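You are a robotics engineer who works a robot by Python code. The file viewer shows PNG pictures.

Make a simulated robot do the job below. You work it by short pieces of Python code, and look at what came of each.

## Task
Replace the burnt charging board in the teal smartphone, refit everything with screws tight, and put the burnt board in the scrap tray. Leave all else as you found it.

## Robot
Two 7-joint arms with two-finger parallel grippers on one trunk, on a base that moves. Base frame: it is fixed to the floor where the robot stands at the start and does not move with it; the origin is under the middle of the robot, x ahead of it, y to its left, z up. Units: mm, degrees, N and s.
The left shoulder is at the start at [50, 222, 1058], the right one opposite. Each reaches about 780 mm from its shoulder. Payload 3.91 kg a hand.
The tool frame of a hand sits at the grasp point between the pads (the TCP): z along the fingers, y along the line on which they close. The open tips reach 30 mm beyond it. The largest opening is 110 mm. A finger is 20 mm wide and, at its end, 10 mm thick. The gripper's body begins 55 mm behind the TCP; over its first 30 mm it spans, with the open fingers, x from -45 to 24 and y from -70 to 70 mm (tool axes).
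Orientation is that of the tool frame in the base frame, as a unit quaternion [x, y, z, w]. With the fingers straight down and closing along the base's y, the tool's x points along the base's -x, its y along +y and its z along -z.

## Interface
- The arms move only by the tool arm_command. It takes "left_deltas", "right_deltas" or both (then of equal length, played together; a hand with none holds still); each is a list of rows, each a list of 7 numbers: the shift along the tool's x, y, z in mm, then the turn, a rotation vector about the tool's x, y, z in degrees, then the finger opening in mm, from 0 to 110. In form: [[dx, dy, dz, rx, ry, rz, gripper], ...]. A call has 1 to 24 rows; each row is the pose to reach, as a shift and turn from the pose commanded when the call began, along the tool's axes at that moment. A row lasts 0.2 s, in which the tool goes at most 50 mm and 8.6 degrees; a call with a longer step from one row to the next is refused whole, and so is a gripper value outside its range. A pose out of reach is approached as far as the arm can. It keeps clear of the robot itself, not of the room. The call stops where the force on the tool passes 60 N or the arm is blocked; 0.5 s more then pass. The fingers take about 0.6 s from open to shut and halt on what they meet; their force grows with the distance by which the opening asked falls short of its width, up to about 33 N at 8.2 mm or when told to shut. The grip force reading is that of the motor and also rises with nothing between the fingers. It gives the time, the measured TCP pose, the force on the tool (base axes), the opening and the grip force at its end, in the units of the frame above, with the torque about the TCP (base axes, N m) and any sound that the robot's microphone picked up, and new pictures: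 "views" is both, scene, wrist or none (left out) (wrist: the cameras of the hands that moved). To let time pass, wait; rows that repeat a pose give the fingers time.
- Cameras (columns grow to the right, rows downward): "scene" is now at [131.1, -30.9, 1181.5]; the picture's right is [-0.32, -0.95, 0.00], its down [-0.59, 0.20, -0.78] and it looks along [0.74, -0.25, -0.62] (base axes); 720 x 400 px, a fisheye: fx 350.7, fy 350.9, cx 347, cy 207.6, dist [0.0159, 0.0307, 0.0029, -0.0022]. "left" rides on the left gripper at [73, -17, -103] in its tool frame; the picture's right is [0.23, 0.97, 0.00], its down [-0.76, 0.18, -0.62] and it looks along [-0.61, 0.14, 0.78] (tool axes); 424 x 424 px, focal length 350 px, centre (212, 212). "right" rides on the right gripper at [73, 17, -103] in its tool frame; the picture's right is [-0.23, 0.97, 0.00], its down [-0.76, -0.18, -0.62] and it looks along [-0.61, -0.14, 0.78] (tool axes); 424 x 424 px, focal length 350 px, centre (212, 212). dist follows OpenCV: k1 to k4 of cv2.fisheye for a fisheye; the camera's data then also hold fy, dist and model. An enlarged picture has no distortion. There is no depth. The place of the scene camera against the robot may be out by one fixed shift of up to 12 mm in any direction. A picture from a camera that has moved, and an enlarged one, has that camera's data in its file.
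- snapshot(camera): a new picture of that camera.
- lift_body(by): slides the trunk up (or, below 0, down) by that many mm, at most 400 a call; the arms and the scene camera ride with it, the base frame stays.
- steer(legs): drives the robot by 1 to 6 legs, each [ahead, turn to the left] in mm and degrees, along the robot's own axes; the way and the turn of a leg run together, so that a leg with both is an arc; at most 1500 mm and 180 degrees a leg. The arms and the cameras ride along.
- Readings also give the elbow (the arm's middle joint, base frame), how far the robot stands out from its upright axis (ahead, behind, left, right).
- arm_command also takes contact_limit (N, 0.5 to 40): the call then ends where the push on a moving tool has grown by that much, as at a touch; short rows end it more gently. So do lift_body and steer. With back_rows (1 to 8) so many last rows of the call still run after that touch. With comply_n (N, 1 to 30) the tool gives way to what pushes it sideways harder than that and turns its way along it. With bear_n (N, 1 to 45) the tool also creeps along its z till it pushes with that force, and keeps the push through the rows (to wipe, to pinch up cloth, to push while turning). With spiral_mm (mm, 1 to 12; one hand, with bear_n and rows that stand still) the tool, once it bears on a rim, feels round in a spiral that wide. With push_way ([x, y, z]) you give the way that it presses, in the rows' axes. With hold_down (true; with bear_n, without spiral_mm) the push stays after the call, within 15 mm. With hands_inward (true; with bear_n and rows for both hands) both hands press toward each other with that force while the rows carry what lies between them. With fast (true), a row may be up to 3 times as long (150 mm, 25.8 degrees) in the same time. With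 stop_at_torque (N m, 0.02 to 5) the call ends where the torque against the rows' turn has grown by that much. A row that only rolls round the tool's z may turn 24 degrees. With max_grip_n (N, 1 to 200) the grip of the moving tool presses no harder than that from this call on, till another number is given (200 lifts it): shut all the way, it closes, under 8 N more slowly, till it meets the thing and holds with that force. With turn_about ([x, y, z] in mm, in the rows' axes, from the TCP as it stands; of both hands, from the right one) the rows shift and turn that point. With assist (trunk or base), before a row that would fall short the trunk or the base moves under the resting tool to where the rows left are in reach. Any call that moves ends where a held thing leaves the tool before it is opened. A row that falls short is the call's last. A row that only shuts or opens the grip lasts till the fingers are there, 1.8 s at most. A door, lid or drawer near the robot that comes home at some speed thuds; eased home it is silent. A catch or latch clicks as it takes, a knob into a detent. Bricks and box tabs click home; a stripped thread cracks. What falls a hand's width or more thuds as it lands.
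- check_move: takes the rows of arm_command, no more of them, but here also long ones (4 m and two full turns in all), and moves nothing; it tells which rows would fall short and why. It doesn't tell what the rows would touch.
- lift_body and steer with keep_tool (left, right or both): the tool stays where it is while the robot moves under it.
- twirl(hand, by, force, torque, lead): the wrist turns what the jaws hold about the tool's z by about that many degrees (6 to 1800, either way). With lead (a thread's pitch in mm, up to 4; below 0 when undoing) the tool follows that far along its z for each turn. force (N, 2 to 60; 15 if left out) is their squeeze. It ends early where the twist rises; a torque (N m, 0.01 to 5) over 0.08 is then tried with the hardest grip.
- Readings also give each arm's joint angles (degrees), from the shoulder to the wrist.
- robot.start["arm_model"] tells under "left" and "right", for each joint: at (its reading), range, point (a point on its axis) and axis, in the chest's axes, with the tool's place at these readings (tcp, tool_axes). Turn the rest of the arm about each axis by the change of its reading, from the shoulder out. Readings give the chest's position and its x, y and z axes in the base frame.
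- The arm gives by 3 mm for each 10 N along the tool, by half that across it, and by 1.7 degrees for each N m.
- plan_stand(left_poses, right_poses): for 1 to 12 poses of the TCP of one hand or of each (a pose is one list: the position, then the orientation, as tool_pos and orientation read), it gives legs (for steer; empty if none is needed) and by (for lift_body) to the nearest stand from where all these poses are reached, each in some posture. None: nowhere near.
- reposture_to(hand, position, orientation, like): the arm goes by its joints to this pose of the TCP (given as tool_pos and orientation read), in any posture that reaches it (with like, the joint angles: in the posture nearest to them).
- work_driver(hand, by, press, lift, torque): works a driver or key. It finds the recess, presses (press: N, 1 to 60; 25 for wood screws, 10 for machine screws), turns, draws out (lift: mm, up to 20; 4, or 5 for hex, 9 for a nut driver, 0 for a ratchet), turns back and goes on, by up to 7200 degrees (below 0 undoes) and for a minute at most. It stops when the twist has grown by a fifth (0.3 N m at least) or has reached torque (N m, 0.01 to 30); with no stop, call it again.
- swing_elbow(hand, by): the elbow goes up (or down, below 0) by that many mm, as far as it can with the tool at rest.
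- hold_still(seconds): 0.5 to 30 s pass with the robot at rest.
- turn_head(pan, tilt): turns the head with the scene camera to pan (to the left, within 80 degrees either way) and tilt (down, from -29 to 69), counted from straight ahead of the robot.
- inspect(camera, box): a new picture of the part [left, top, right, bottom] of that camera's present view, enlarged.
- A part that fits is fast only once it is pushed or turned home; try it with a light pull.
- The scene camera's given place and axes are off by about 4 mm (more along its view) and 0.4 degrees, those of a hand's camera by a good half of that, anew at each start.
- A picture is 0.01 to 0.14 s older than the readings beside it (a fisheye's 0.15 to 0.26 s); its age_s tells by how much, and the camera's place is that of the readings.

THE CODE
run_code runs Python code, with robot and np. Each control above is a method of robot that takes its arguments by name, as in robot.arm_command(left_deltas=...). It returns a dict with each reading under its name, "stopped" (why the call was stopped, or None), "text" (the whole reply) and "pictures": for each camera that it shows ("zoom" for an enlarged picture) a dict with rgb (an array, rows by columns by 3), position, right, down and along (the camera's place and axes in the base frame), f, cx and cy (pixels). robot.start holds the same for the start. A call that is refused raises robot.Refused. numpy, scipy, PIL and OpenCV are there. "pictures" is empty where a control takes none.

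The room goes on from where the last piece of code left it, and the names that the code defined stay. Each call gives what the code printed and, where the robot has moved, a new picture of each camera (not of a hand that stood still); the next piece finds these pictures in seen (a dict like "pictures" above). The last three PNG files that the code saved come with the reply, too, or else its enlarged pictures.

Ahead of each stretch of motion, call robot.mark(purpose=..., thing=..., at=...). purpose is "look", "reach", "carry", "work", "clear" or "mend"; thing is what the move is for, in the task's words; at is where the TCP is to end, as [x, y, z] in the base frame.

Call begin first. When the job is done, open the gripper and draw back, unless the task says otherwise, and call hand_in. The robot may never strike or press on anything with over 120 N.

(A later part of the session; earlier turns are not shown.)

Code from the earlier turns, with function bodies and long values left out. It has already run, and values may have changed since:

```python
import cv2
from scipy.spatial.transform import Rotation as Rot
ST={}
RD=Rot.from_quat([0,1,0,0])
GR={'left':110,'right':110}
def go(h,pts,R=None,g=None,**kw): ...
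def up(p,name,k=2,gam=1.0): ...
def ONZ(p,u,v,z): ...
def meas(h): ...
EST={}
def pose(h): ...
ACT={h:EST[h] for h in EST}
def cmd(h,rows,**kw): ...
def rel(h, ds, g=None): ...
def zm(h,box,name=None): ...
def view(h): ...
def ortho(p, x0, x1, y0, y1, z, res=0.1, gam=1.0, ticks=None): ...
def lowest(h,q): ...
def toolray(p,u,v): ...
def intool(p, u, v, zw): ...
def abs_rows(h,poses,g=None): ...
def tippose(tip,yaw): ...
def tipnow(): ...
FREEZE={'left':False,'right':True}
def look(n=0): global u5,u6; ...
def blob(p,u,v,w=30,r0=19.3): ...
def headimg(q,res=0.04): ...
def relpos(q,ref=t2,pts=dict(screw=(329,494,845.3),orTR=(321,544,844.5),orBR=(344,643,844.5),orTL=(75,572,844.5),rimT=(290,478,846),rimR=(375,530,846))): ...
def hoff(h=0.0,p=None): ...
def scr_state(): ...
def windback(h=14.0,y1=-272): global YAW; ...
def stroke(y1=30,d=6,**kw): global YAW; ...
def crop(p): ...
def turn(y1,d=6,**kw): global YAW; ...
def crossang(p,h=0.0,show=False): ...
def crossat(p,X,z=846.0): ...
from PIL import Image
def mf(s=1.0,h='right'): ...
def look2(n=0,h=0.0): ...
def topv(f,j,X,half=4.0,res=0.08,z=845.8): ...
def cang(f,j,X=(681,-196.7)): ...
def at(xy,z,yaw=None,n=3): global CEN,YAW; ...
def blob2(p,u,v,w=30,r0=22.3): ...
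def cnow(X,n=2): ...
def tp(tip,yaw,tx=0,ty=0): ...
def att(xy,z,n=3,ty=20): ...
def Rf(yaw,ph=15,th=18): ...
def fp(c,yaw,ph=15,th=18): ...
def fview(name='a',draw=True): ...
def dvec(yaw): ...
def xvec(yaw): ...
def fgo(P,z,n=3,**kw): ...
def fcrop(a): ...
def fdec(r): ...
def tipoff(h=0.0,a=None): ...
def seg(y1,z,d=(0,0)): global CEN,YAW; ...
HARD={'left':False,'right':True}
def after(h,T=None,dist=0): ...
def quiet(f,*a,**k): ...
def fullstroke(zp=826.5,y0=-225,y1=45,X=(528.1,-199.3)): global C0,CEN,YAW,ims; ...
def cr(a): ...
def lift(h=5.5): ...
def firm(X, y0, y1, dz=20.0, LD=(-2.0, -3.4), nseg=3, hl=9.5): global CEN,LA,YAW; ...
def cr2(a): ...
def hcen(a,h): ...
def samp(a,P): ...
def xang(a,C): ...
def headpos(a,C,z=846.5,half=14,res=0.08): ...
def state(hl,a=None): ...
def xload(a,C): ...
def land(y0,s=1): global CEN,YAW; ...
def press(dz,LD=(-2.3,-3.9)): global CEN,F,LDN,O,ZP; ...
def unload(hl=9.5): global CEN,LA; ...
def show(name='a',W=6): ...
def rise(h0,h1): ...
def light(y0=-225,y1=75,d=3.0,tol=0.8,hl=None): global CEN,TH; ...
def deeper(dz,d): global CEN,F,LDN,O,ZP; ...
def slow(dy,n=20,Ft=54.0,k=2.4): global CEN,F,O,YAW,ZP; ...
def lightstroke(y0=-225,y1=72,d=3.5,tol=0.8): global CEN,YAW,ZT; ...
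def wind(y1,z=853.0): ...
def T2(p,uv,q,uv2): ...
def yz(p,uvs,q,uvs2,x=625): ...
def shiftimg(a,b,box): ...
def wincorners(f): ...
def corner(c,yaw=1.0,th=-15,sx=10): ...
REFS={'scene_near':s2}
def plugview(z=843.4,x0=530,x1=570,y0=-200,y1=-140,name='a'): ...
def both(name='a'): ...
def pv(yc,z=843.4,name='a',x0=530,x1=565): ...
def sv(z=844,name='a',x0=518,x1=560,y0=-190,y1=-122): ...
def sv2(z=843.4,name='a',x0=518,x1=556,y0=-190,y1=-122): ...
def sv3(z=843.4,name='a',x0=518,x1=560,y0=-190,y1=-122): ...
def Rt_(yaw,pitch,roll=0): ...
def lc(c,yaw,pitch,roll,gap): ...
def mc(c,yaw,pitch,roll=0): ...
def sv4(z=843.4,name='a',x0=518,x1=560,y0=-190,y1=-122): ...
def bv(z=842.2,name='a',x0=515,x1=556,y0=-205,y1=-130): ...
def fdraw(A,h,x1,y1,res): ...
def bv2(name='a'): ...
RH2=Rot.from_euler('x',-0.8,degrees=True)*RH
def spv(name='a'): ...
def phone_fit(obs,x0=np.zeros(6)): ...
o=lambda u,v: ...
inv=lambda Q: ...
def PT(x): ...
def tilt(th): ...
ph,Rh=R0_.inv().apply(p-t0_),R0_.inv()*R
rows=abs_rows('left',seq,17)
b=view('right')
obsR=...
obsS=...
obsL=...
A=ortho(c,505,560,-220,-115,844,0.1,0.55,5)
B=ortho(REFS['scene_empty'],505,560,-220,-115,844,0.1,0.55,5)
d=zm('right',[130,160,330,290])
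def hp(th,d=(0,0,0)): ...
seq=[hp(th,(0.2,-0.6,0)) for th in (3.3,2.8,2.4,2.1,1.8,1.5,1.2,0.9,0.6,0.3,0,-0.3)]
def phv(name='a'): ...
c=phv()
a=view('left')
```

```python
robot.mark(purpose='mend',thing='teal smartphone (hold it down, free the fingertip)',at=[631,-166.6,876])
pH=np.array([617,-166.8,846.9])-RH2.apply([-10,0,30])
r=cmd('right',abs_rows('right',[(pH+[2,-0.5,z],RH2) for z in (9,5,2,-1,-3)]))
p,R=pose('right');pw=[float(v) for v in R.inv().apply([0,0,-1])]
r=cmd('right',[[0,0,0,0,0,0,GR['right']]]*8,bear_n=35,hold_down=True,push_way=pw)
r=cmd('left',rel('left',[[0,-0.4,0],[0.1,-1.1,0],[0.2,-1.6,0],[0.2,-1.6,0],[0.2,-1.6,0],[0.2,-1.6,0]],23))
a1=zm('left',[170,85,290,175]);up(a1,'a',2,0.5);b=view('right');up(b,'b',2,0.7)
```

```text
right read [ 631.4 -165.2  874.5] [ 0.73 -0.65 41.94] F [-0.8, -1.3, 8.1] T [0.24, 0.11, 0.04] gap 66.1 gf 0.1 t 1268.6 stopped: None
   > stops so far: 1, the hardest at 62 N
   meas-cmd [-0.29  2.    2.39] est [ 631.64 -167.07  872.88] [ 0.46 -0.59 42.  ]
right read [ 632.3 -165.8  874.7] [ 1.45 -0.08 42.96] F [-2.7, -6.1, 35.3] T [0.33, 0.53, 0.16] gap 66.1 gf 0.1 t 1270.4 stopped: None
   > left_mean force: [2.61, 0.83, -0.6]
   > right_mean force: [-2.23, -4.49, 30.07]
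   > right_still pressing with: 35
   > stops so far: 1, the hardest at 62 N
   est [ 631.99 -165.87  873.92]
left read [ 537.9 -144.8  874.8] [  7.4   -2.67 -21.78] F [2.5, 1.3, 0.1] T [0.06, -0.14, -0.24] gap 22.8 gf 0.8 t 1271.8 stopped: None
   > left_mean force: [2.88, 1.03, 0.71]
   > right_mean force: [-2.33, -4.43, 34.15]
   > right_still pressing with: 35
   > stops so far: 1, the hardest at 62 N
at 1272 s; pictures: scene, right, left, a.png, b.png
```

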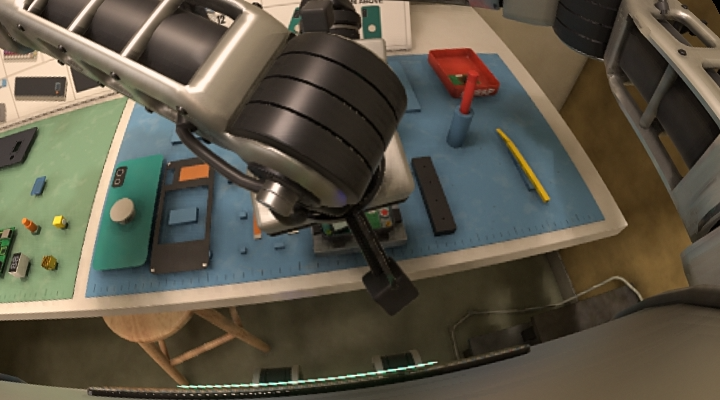

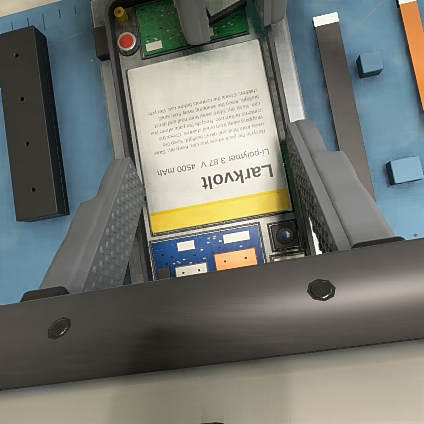

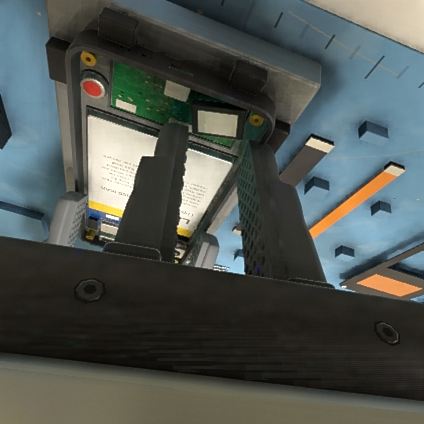

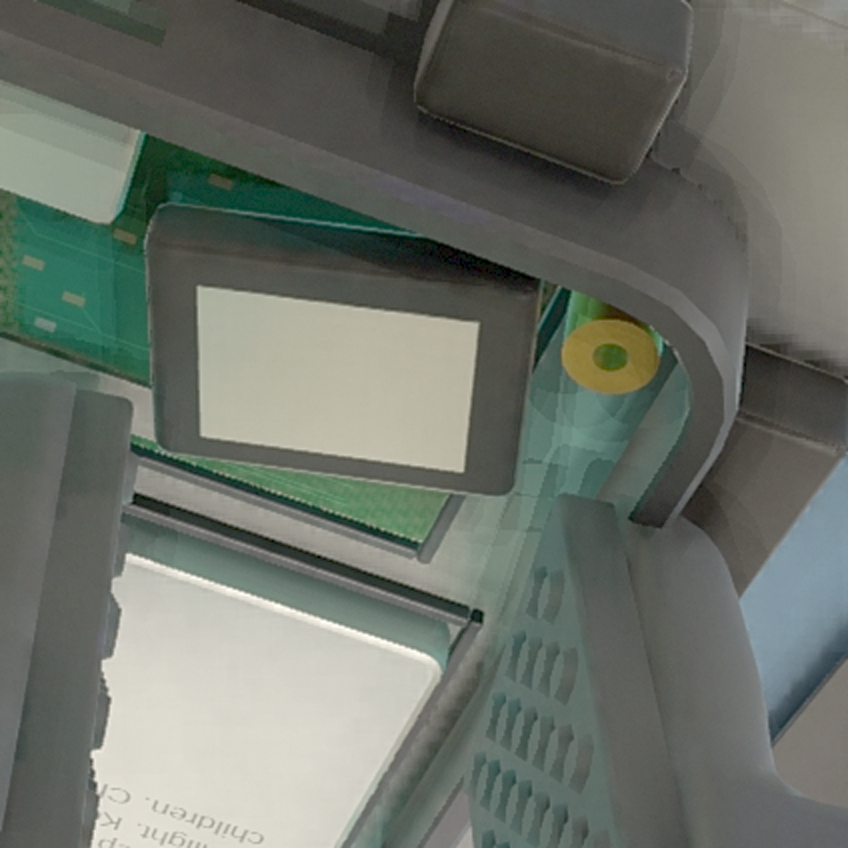

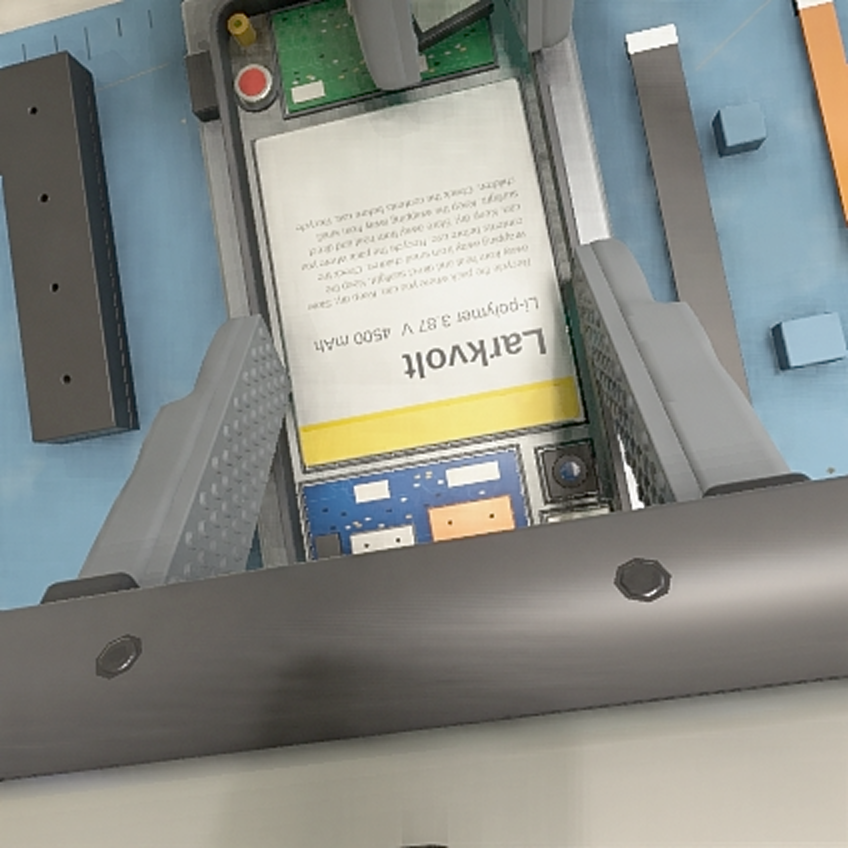

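```python
import inspect
for k in ST:
    if k not in ('text','pictures'): print(k,ST[k])
print(EST['left'][0],EST['left'][1].as_quat(),ACT['left'][0]);print(EST['right'][0],ACT['right'][0]);print(GR,FREEZE,HARD)
a=view('left');up(a,'a',2,0.7)
b=zm('scene',[290,120,480,260]);up(b,'b',1.5,0.7)
c=view('right');up(c,'c',2,0.7)
```

```text
stopped None
clock 1271.8
left_tool_pos [537.9, -144.8, 874.8]
left_orientation [-0.059, 0.98, -0.035, 0.187]
left_ft_force [2.5, 1.3, 0.1]
left_torque [0.06, -0.14, -0.24]
left_finger_gap 22.8
left_gripper_force 0.8
left_joint angles [105.5, 6.4, -101.5, 128.8, -103.8, 82.5, -48.1]
left_elbow [597.2, 110.3, 1132.8]
right_tool_pos [632.2, -165.3, 874.7]
right_orientation [-0.012, 0.93, 0.004, -0.366]
right_ft_force [-2.3, -3.5, 34.3]
right_torque [0.35, 0.53, 0.14]
right_finger_gap 66.1
right_gripper_force 0.1
right_joint angles [91.8, 12.4, -102.3, 70.9, -48.3, 103.4, -123.5]
right_elbow [590.6, -389.1, 1062.4]
trunk travel left (down, up) [-300.0, 182.0]
robot x, y, heading [250.7, -122.7, -0.5]
stands out [568.0, 293.0, 304.0, 335.0]
chest position [249.3, -119.6, 1058.2]
chest axes [[0.9999, -0.0134, 0.0021], [0.0134, 0.9999, 0.0001], [-0.0021, -0.0001, 1.0]]
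head pan, tilt [-7.9, 58.0]
arm_model {'left': {'at': [99.22, 14.66, -72.63, 104.56, -75.89, 106.48, -86.67], 'range': [[-66.0, 170.0], [-23.0, 147.0], [-147.0, 147.0], [2.0, 144.0], [-164.0, 164.0], [-115.0, 115.0], [-172.0, 172.0]], 'point': [[50.0, 157.8, 0.0], [50.0, 222.2, 0.0], [135.3, 244.8, 13.8], [338.0, 279.1, 52.8], [352.3, 191.1, 83.6], [341.4, 3.6, 139.2], [341.4, 3.6, 84.2]], 'axis': [[0.0, -1.0, 0.0], [-0.1603, 0.0, 0.9871], [-0.955, -0.253, -0.155], [0.2275, -0.2888, -0.9299], [0.0556, 0.9573, -0.2837], [0.9983, -0.058, 0.0001], [-0.0001, 0.0, 1.0]], 'slides': [False, False, False, False, False, False, False], 'tcp': [341.5, 3.6, -50.8], 'tool_axes': [[-1.0, -0.0001, -0.0001], [-0.0001, 1.0, 0.0], [0.0001, 0.0, -1.0]]}, 'right': {'at': [-10.07, 116.57, 24.0, 119.75, -61.23, 87.36, -142.97], 'range': [[-66.0, 170.0], [-23.0, 147.0], [-147.0, 147.0], [2.0, 144.0], [-164.0, 164.0], [-115.0, 115.0], [-172.0, 172.0]], 'point': [[50.0, -157.8, 0.0], [50.0, -222.2, 0.0], [57.0, -302.1, 39.3], [92.5, -484.8, 135.0], [176.9, -443.0, 140.4], [333.1, -325.2, 131.3], [333.1, -325.2, 76.3]], 'axis': [[0.0, -1.0, 0.0], [-0.9846, 0.0, 0.1748], [0.0782, -0.8944, 0.4404], [-0.2576, 0.4086, 0.8756], [0.7974, 0.6017, -0.0462], [-0.6023, 0.7982, 0.0], [-0.0001, -0.0001, -1.0]], 'slides': [False, False, False, False, False, False, False], 'tcp': [333.1, -325.2, -58.7], 'tool_axes': [[-1.0, -0.0002, 0.0001], [-0.0002, 1.0, -0.0001], [-0.0001, -0.0001, -1.0]]}}
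left joints allow a turn about the tool's z of [120.0, -230.0]
stopped in row 13 (left hand) the force on the tool changed by as much as was asked; the commanded pose now lies on the row's line, as far along as the tool got
left_mean force [2.88, 1.03, 0.71]
right_mean force [-2.33, -4.43, 34.15]
stopped in row 6 (left hand) the force on the tool changed by as much as was asked; the commanded pose now lies on the row's line, as far along as the tool got
stopped in row 5 (left hand) the force on the tool changed by as much as was asked; the commanded pose now lies on the row's line, as far along as the tool got
stopped in row 10 (left hand) the force on the tool changed by as much as was asked; the commanded pose now lies on the row's line, as far along as the tool got
right joints allow a turn about the tool's z of [320.0, -50.0]
heard pop
stopped in row 7 (left hand) the force on the tool changed by as much as was asked; the commanded pose now lies on the row's line, as far along as the tool got
turned -61.0
stopped in row 11 (right hand) the force on the tool changed by as much as was asked; the commanded pose now lies on the row's line, as far along as the tool got
stopped in row 8 (left hand) the force on the tool changed by as much as was asked; the commanded pose now lies on the row's line, as far along as the tool got
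right_still pressing with 35
stopped in row 2 (left hand) the force on the tool changed by as much as was asked; the commanded pose now lies on the row's line, as far along as the tool got
stopped in row 3 (left hand) the force on the tool changed by as much as was asked; the commanded pose now lies on the row's line, as far along as the tool got
left_still pressing with 22
stopped in row 10 (right hand) the force on the tool changed by as much as was asked; the commanded pose now lies on the row's line, as far along as the tool got
stopped in row 6 (right hand) the force on the tool changed by as much as was asked; the commanded pose now lies on the row's line, as far along as the tool got
stopped in row 4 (right hand) the force on the tool changed by as much as was asked; the commanded pose now lies on the row's line, as far along as the tool got
stops so far 1, the hardest at 62 N
stopped in row 9 (left hand) the force on the tool passed its limit at 62 N (the readings are from after the stop); the commanded pose is now the measured one
stopped in row 12 (left hand) the force on the tool changed by as much as was asked; the commanded pose now lies on the row's line, as far along as the tool got
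[ 537.39 -145.67  876.46] [-0.06  0.98 -0.04  0.19] [ 538.37 -144.52  875.57]
[ 631.99 -165.87  873.92] [ 631.99 -165.87  873.92]
{'left': 23.0, 'right': 66.0} {'left': True, 'right': False} {'left': True, 'right': False}
at 1272 s; pictures: a.png, b.png, c.png
```

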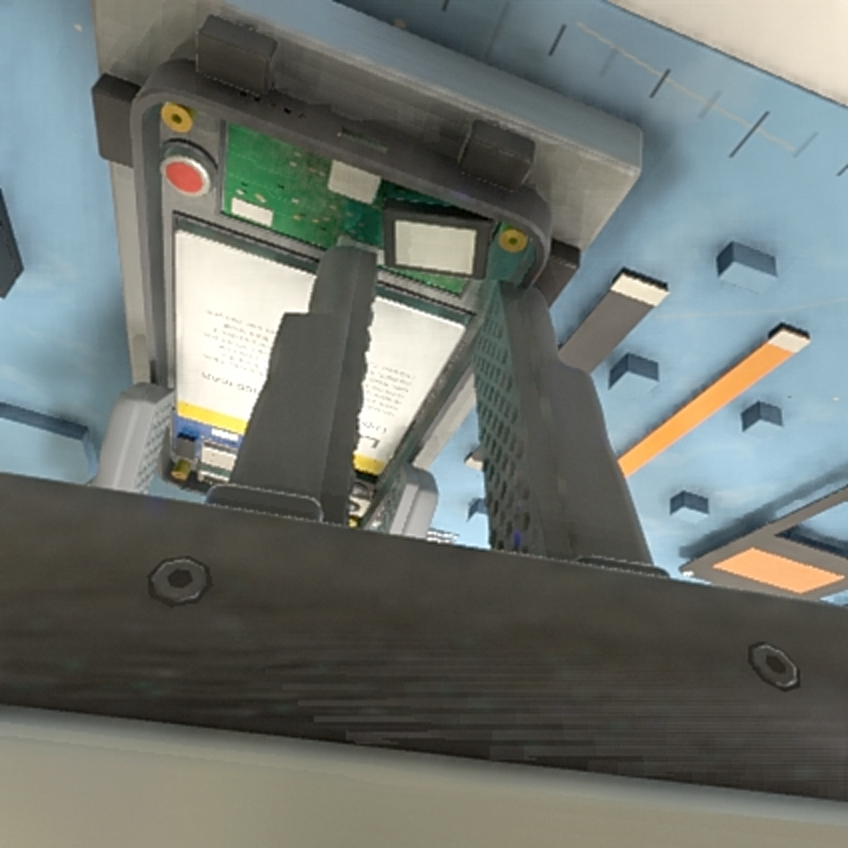

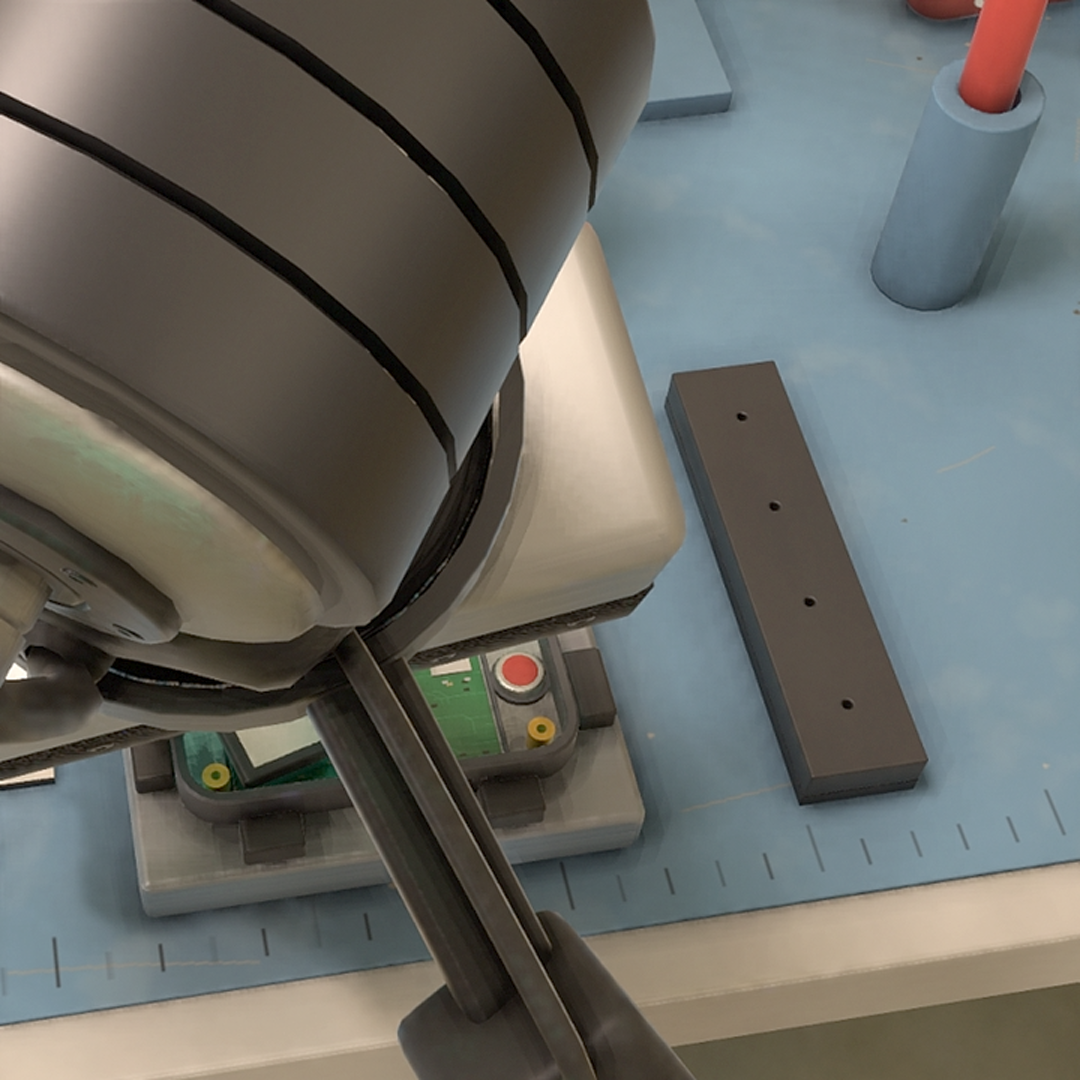

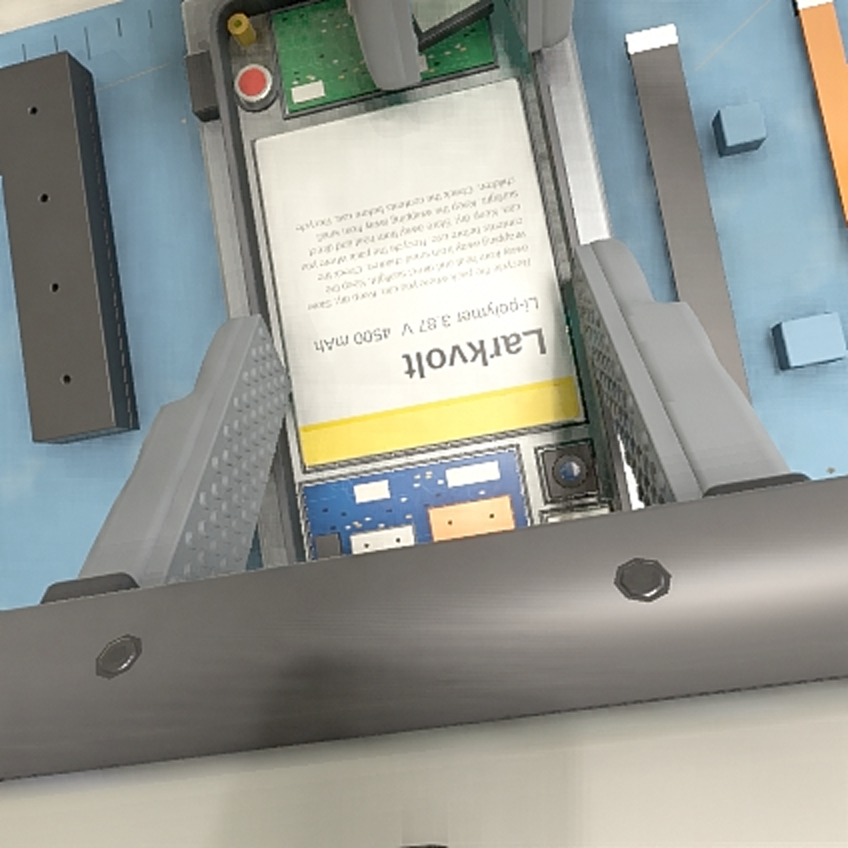

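```python
b0=zm('right',[190,0,310,60]);s0=zm('scene',[300,180,415,260])
robot.mark(purpose='mend',thing='teal smartphone',at=[537.4,-145.7,886])
cmd('left',rel('left',[[0,0,0.75*i] for i in range(1,5)]+[[0,0,3]]*2),contact_limit=8)
print(ST['right_ft_force'],ST['right_tool_pos'])
b1=zm('right',[190,0,310,60]);s1=zm('scene',[300,180,415,260])
Image.fromarray(np.vstack([cv2.resize((255*(q['rgb']/255.)**0.7).astype(np.uint8),None,fx=2,fy=2,interpolation=cv2.INTER_CUBIC) for q in (b0,b1)])).save('a.png')
Image.fromarray(np.vstack([ortho(q,505,555,-220,-115,844,0.1,0.55,5) for q in (s0,s1)])).save('b.png')
```

```text
left read [ 537.9 -144.7  874.9] [  7.4   -2.67 -21.67] F [3.1, 0.2, -6.7] T [-0.08, -0.13, -0.24] gap 23.0 gf 0.2 t 1273.2 stopped: None
   > left_mean force: [4.04, -0.36, -6.62]
   > right_mean force: [-2.83, -3.92, 34.18]
   > right_still pressing with: 35
   > stops so far: 1, the hardest at 62 N
[-3.0, -4.4, 33.8] [632.2, -165.3, 874.7]
at 1273 s; pictures: scene, a.png, b.png
```

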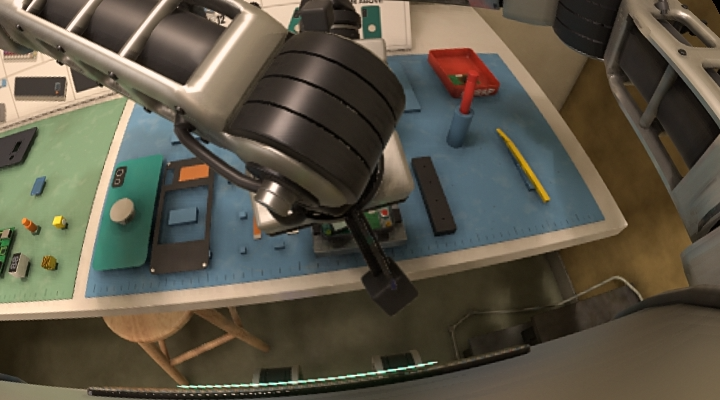

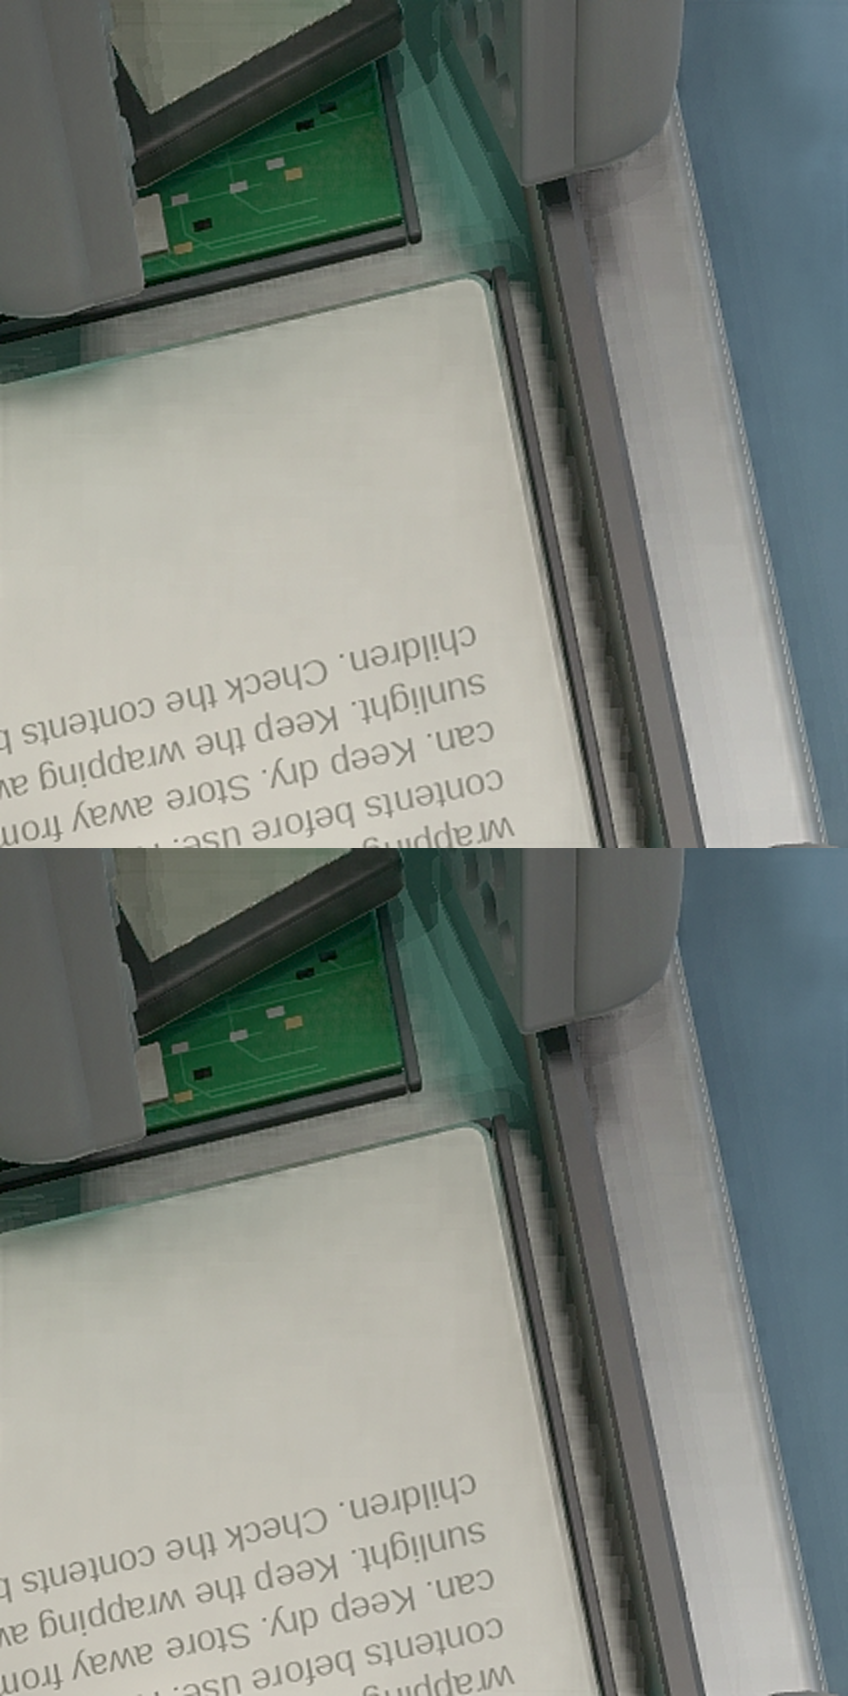

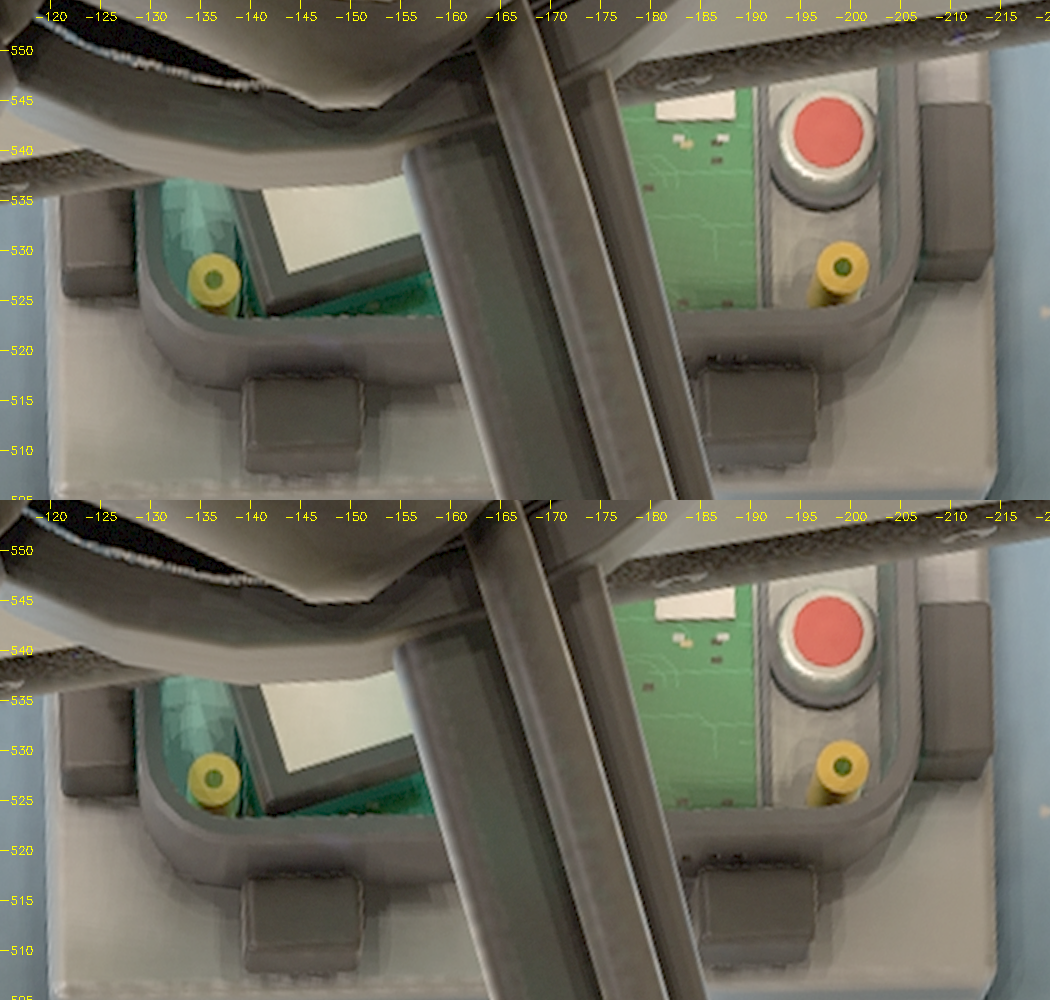

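```python
p,R=pose('left');pa,Ra=ACT['left']
for nm,v in (('near',[10,14.5,30]),('far',[-10,14.5,30]),('rnear',[10,-14.5,30])): print(nm,pa+Ra.apply(v),p+R.apply(v))
def pivot(h,v,dR,shift,n,g=None):
    p,R=pose(h);c=p+R.apply(v);P=[]
    for s in np.arange(1,n+1)/n:
        Rn=Rot.from_rotvec(np.array(dR)*s,degrees=True)*R
        P.append((c+np.array(shift)*s-Rn.apply(v),Rn))
    return abs_rows(h,P,g)
rows=pivot('left',[5,14.5,30],[0,6,0],[0.5,0,1.0],8)
cmd('left',rows+[rows[-1]]*2,contact_limit=8)
print(ST['right_ft_force'],ST['right_tool_pos'])
pa,Ra=ACT['left']
for nm,v in (('near',[10,14.5,30]),('far',[-10,14.5,30]),('rnear',[10,-14.5,30])): print(nm,pa+Ra.apply(v))
b1=zm('right',[190,0,310,60]);s1=zm('scene',[300,180,415,260])
Image.fromarray(np.vstack([cv2.resize((255*(q['rgb']/255.)**0.7).astype(np.uint8),None,fx=2,fy=2,interpolation=cv2.INTER_CUBIC) for q in (b1,)])).save('a.png')
Image.fromarray(np.vstack([ortho(q,505,555,-220,-115,844,0.1,0.55,5) for q in (s0,s1)])).save('b.png')
```

```text
near [ 537.93 -132.76  842.85] [ 537.71 -134.02  846.68]
far [ 556.41 -130.19  850.07] [ 556.17 -131.38  853.89]
rnear [ 540.89 -161.49  845.48] [ 540.77 -162.74  849.34]
left read [ 540.7 -144.6  879.1] [  7.81  -2.88 -15.53] F [-0.1, -0.1, 0.4] T [-0.02, -0.05, -0.03] gap 22.9 gf 0.1 t 1276.0 stopped: None
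   > left_mean force: [-0.09, -0.03, -0.16]
   > right_mean force: [-1.94, -3.92, 34.26]
   > right_still pressing with: 35
   > stops so far: 1, the hardest at 62 N
[-1.8, -3.1, 33.9] [632.2, -165.3, 874.7]
near [ 538.04 -134.02  848.17]
far [ 557.16 -131.38  853.41]
rnear [ 541.37 -162.74  850.49]
at 1276 s; pictures: scene, left, a.png, b.png
```

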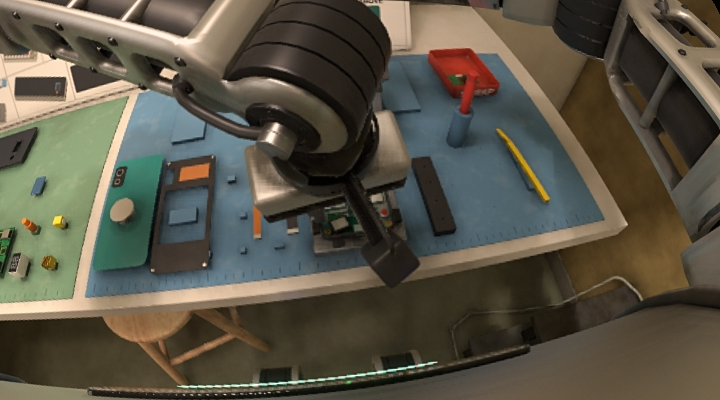

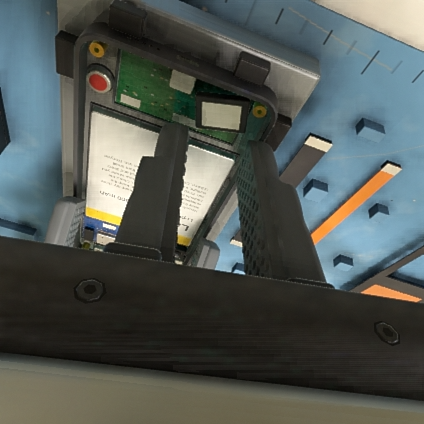

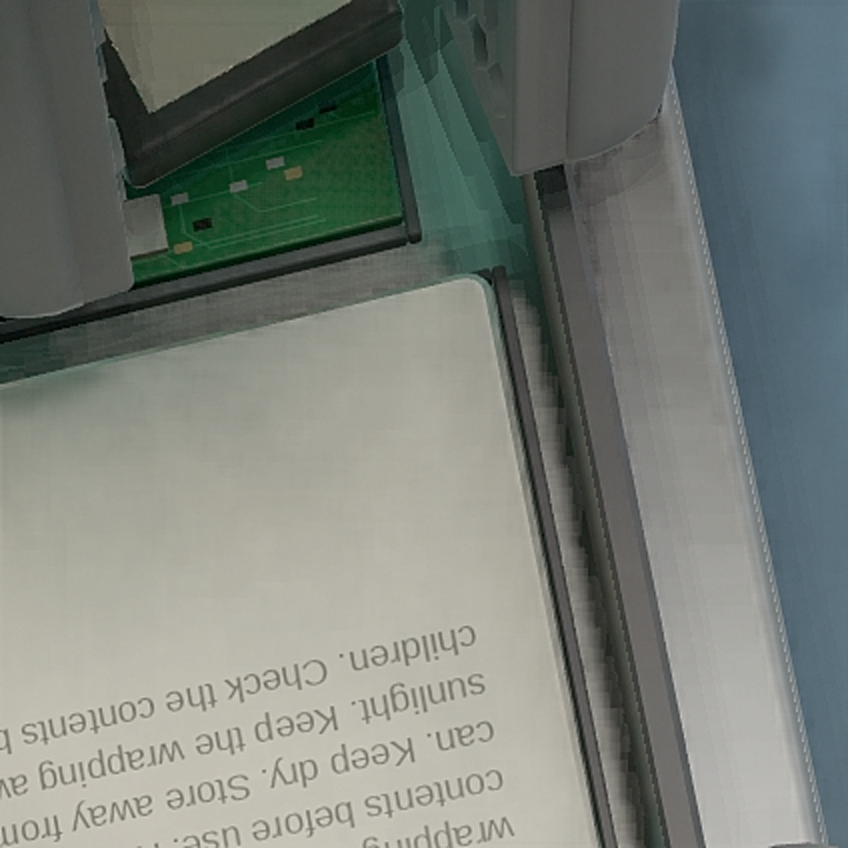

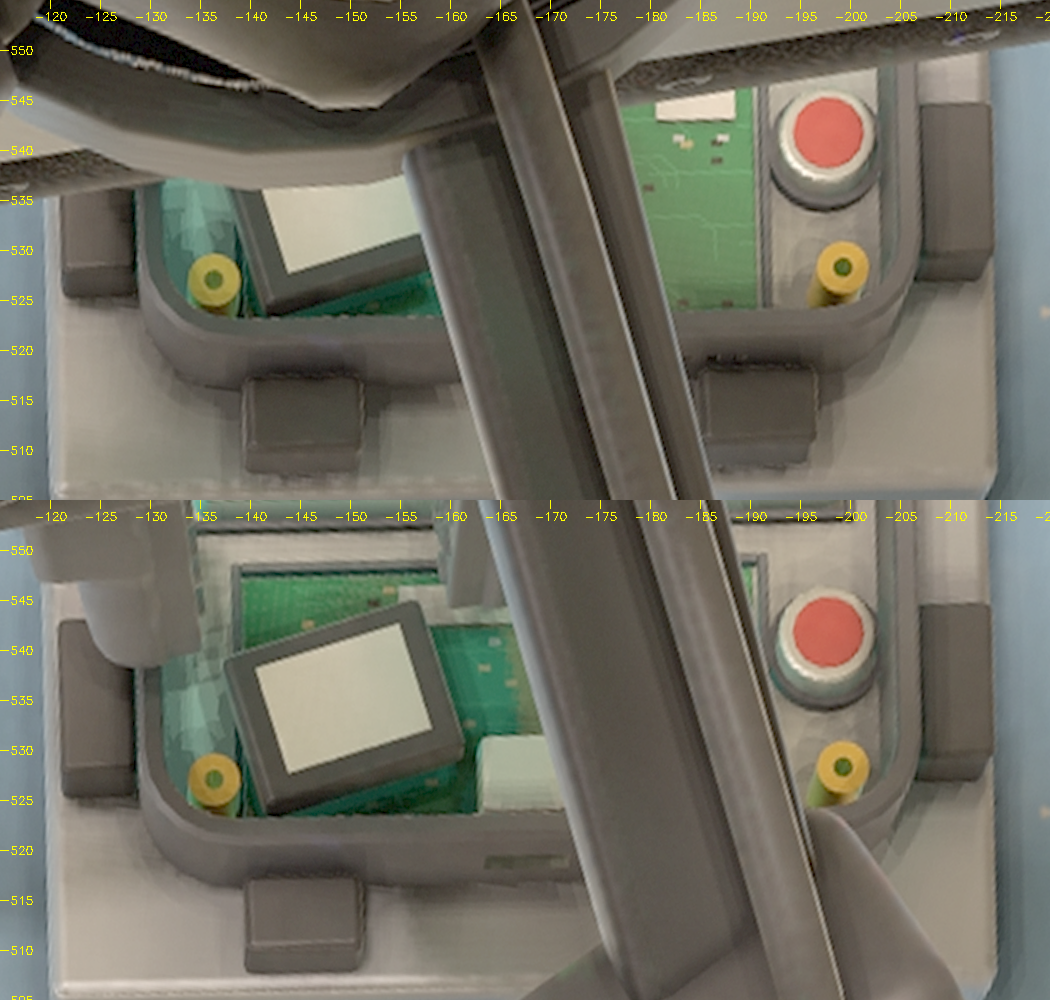

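```python
m=meas('left');print(m[0],(m[1]*RD.inv()).as_euler('zxy',degrees=True),EST['left'][0])
a=zm('left',[80,25,280,150]);b=zm('scene',[320,195,405,245])
A=ortho(a,518,558,-208,-125,844.0,0.08,0.6,5);B=ortho(b,518,558,-208,-125,844.0,0.08,0.55,5)
Image.fromarray(np.vstack([A,B])).save('a.png')
print(list(REFS.keys()))
```

```text
[ 541.28 -144.66  879.72] [  7.82  -2.91 -15.57] [ 541.16 -145.67  880.8 ]
['scene_near', 'left_near', 'right_near', 'right_far', 'left_plugs', 'scene_far_nocab', 'board_right', 'board_seated_grip', 'scene_empty']
at 1276 s; pictures: a.png
```

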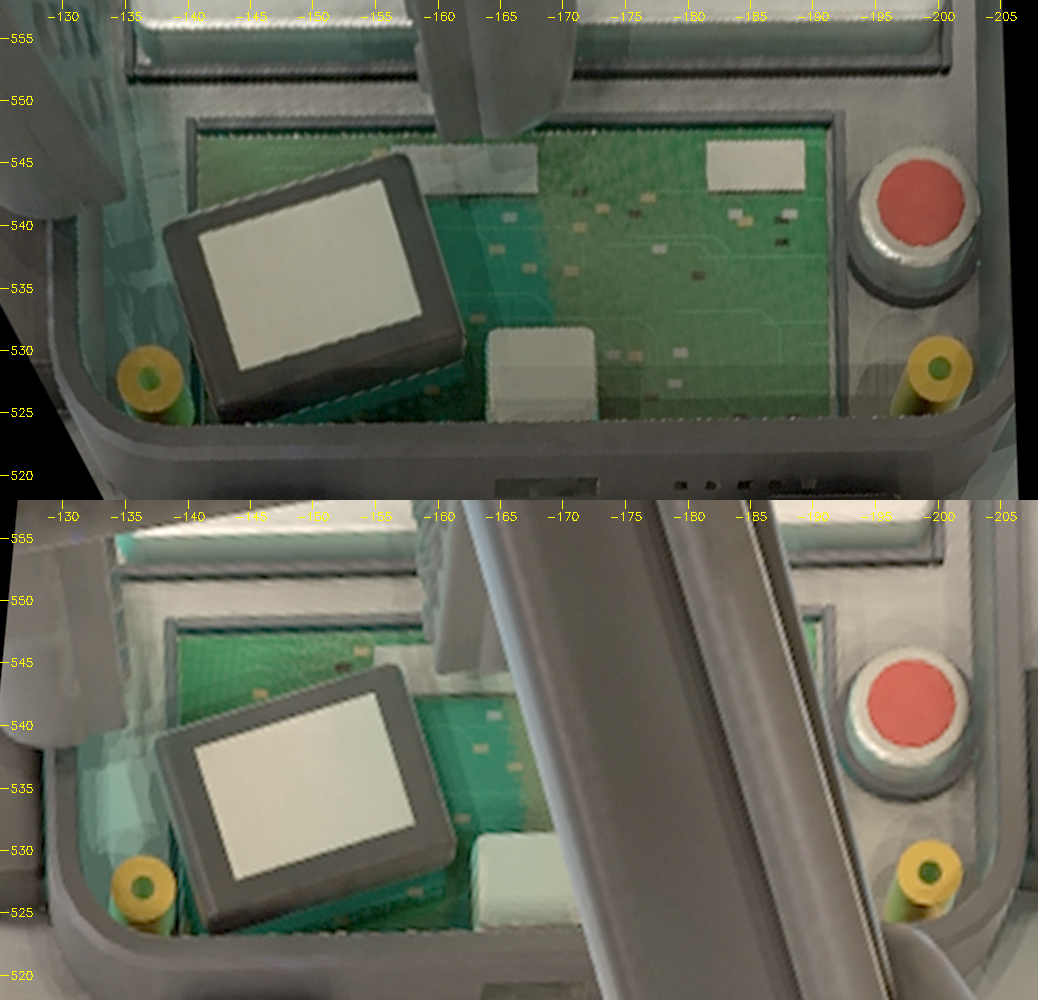

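```python
robot.mark(purpose='mend',thing='speaker',at=[551,-155.5,874])
p1,R1=mc([547.9,-155.6,849.5],1,-12)
p2,_=mc([547.9,-155.6,845.0],1,-12)
p0,_=pose('left')
go('left',[p0+[1,-1,2],p1+[0,0,1],p2],R1,0,n=10,rnd=3,rspan=(0.1,0.75),gspan=(0.05,0.6),hold=2,contact_limit=4)
def spk(name='a'):
    a=zm('left',[90,40,290,165]);b=zm('scene',[320,195,405,245])
    A=fdraw(ortho(a,518,558,-208,-125,844.0,0.08,0.6,5),'left',558,-125,0.08);B=ortho(b,518,558,-208,-125,844.0,0.08,0.55,5)
    Image.fromarray(np.vstack([A,B])).save(name+'.png');return a,b
a,b=spk()
```

```text
left read [ 552.7 -154.6  875.7] [  1.25   0.13 -11.7 ] F [-0.1, 0.8, 0.6] T [0.01, 0.0, 0.02] gap 0.1 gf 7.5 t 1278.5 stopped: None
   > left_mean force: [-0.25, 0.12, 0.05]
   > right_mean force: [-2.27, -3.66, 33.92]
   > right_still pressing with: 35
   > stops so far: 1, the hardest at 62 N
at 1279 s; pictures: scene, left, a.png
```

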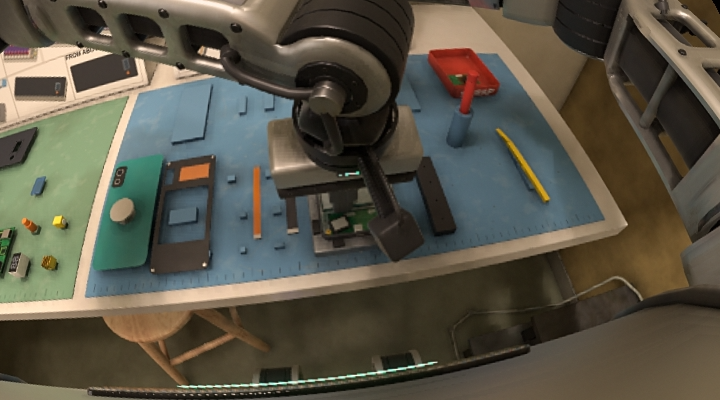

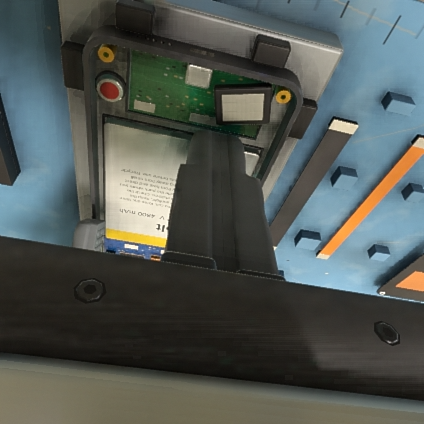

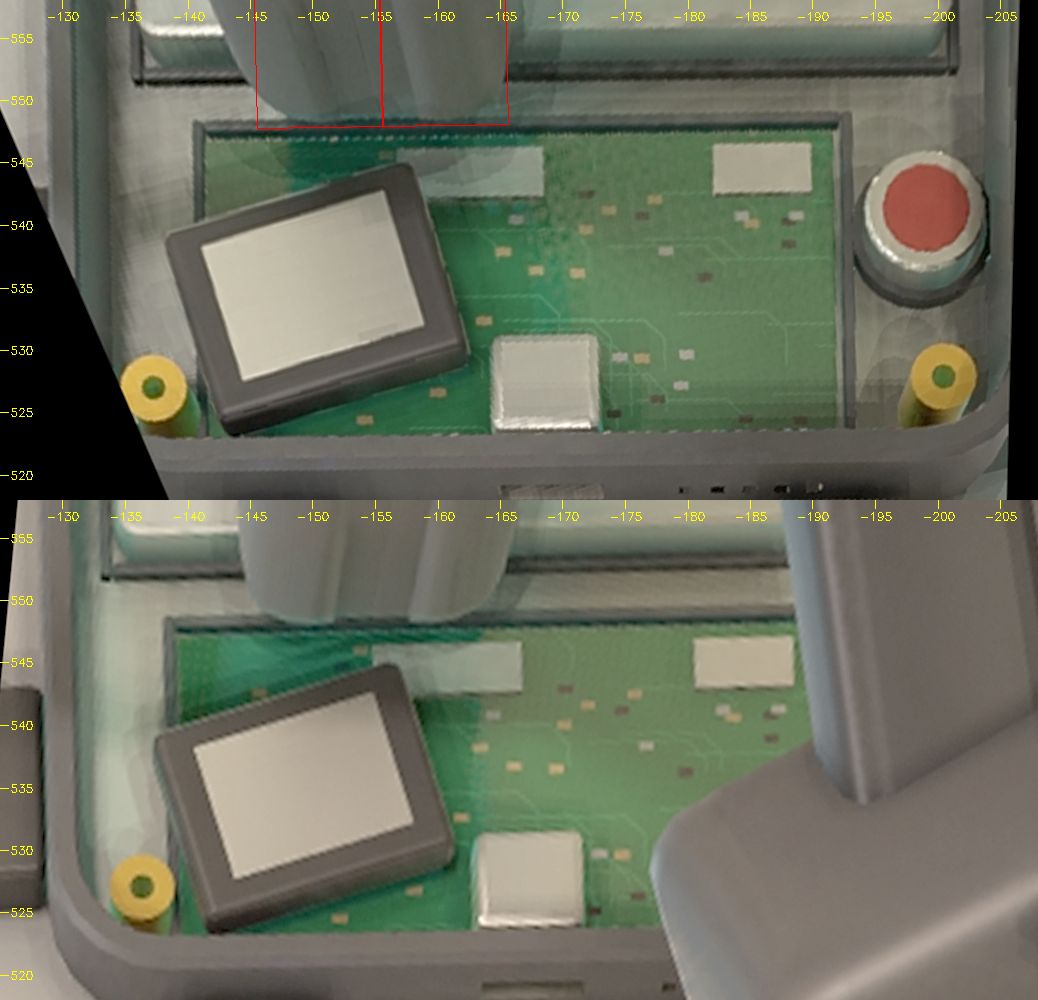

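```python
robot.mark(purpose='mend',thing='speaker',at=[547,-160,873.5])
P=[mc(c,1,-12) for c in ([547.6,-156.0,844],[547.2,-156.4,842.9],[546.6,-156.8,842.3],[546,-157.4,842.2],[545.4,-158.0,842.2],[544.8,-158.7,842.2],[544.2,-159.4,842.2],[543.6,-160.1,842.2],[543.2,-160.5,842.2],[543.2,-160.5,842.2])]
cmd('left',abs_rows('left',P),contact_limit=2.5)
a,b=spk()
```

```text
left read [ 546.9 -159.2  872.2] [  1.25   0.13 -11.7 ] F [-0.8, 0.2, -0.1] T [0.0, -0.01, 0.02] gap 0.1 gf 8.1 t 1280.7 stopped: None
   > right_still pressing with: 35
   > stops so far: 1, the hardest at 62 N
at 1281 s; pictures: scene, left, a.png
```

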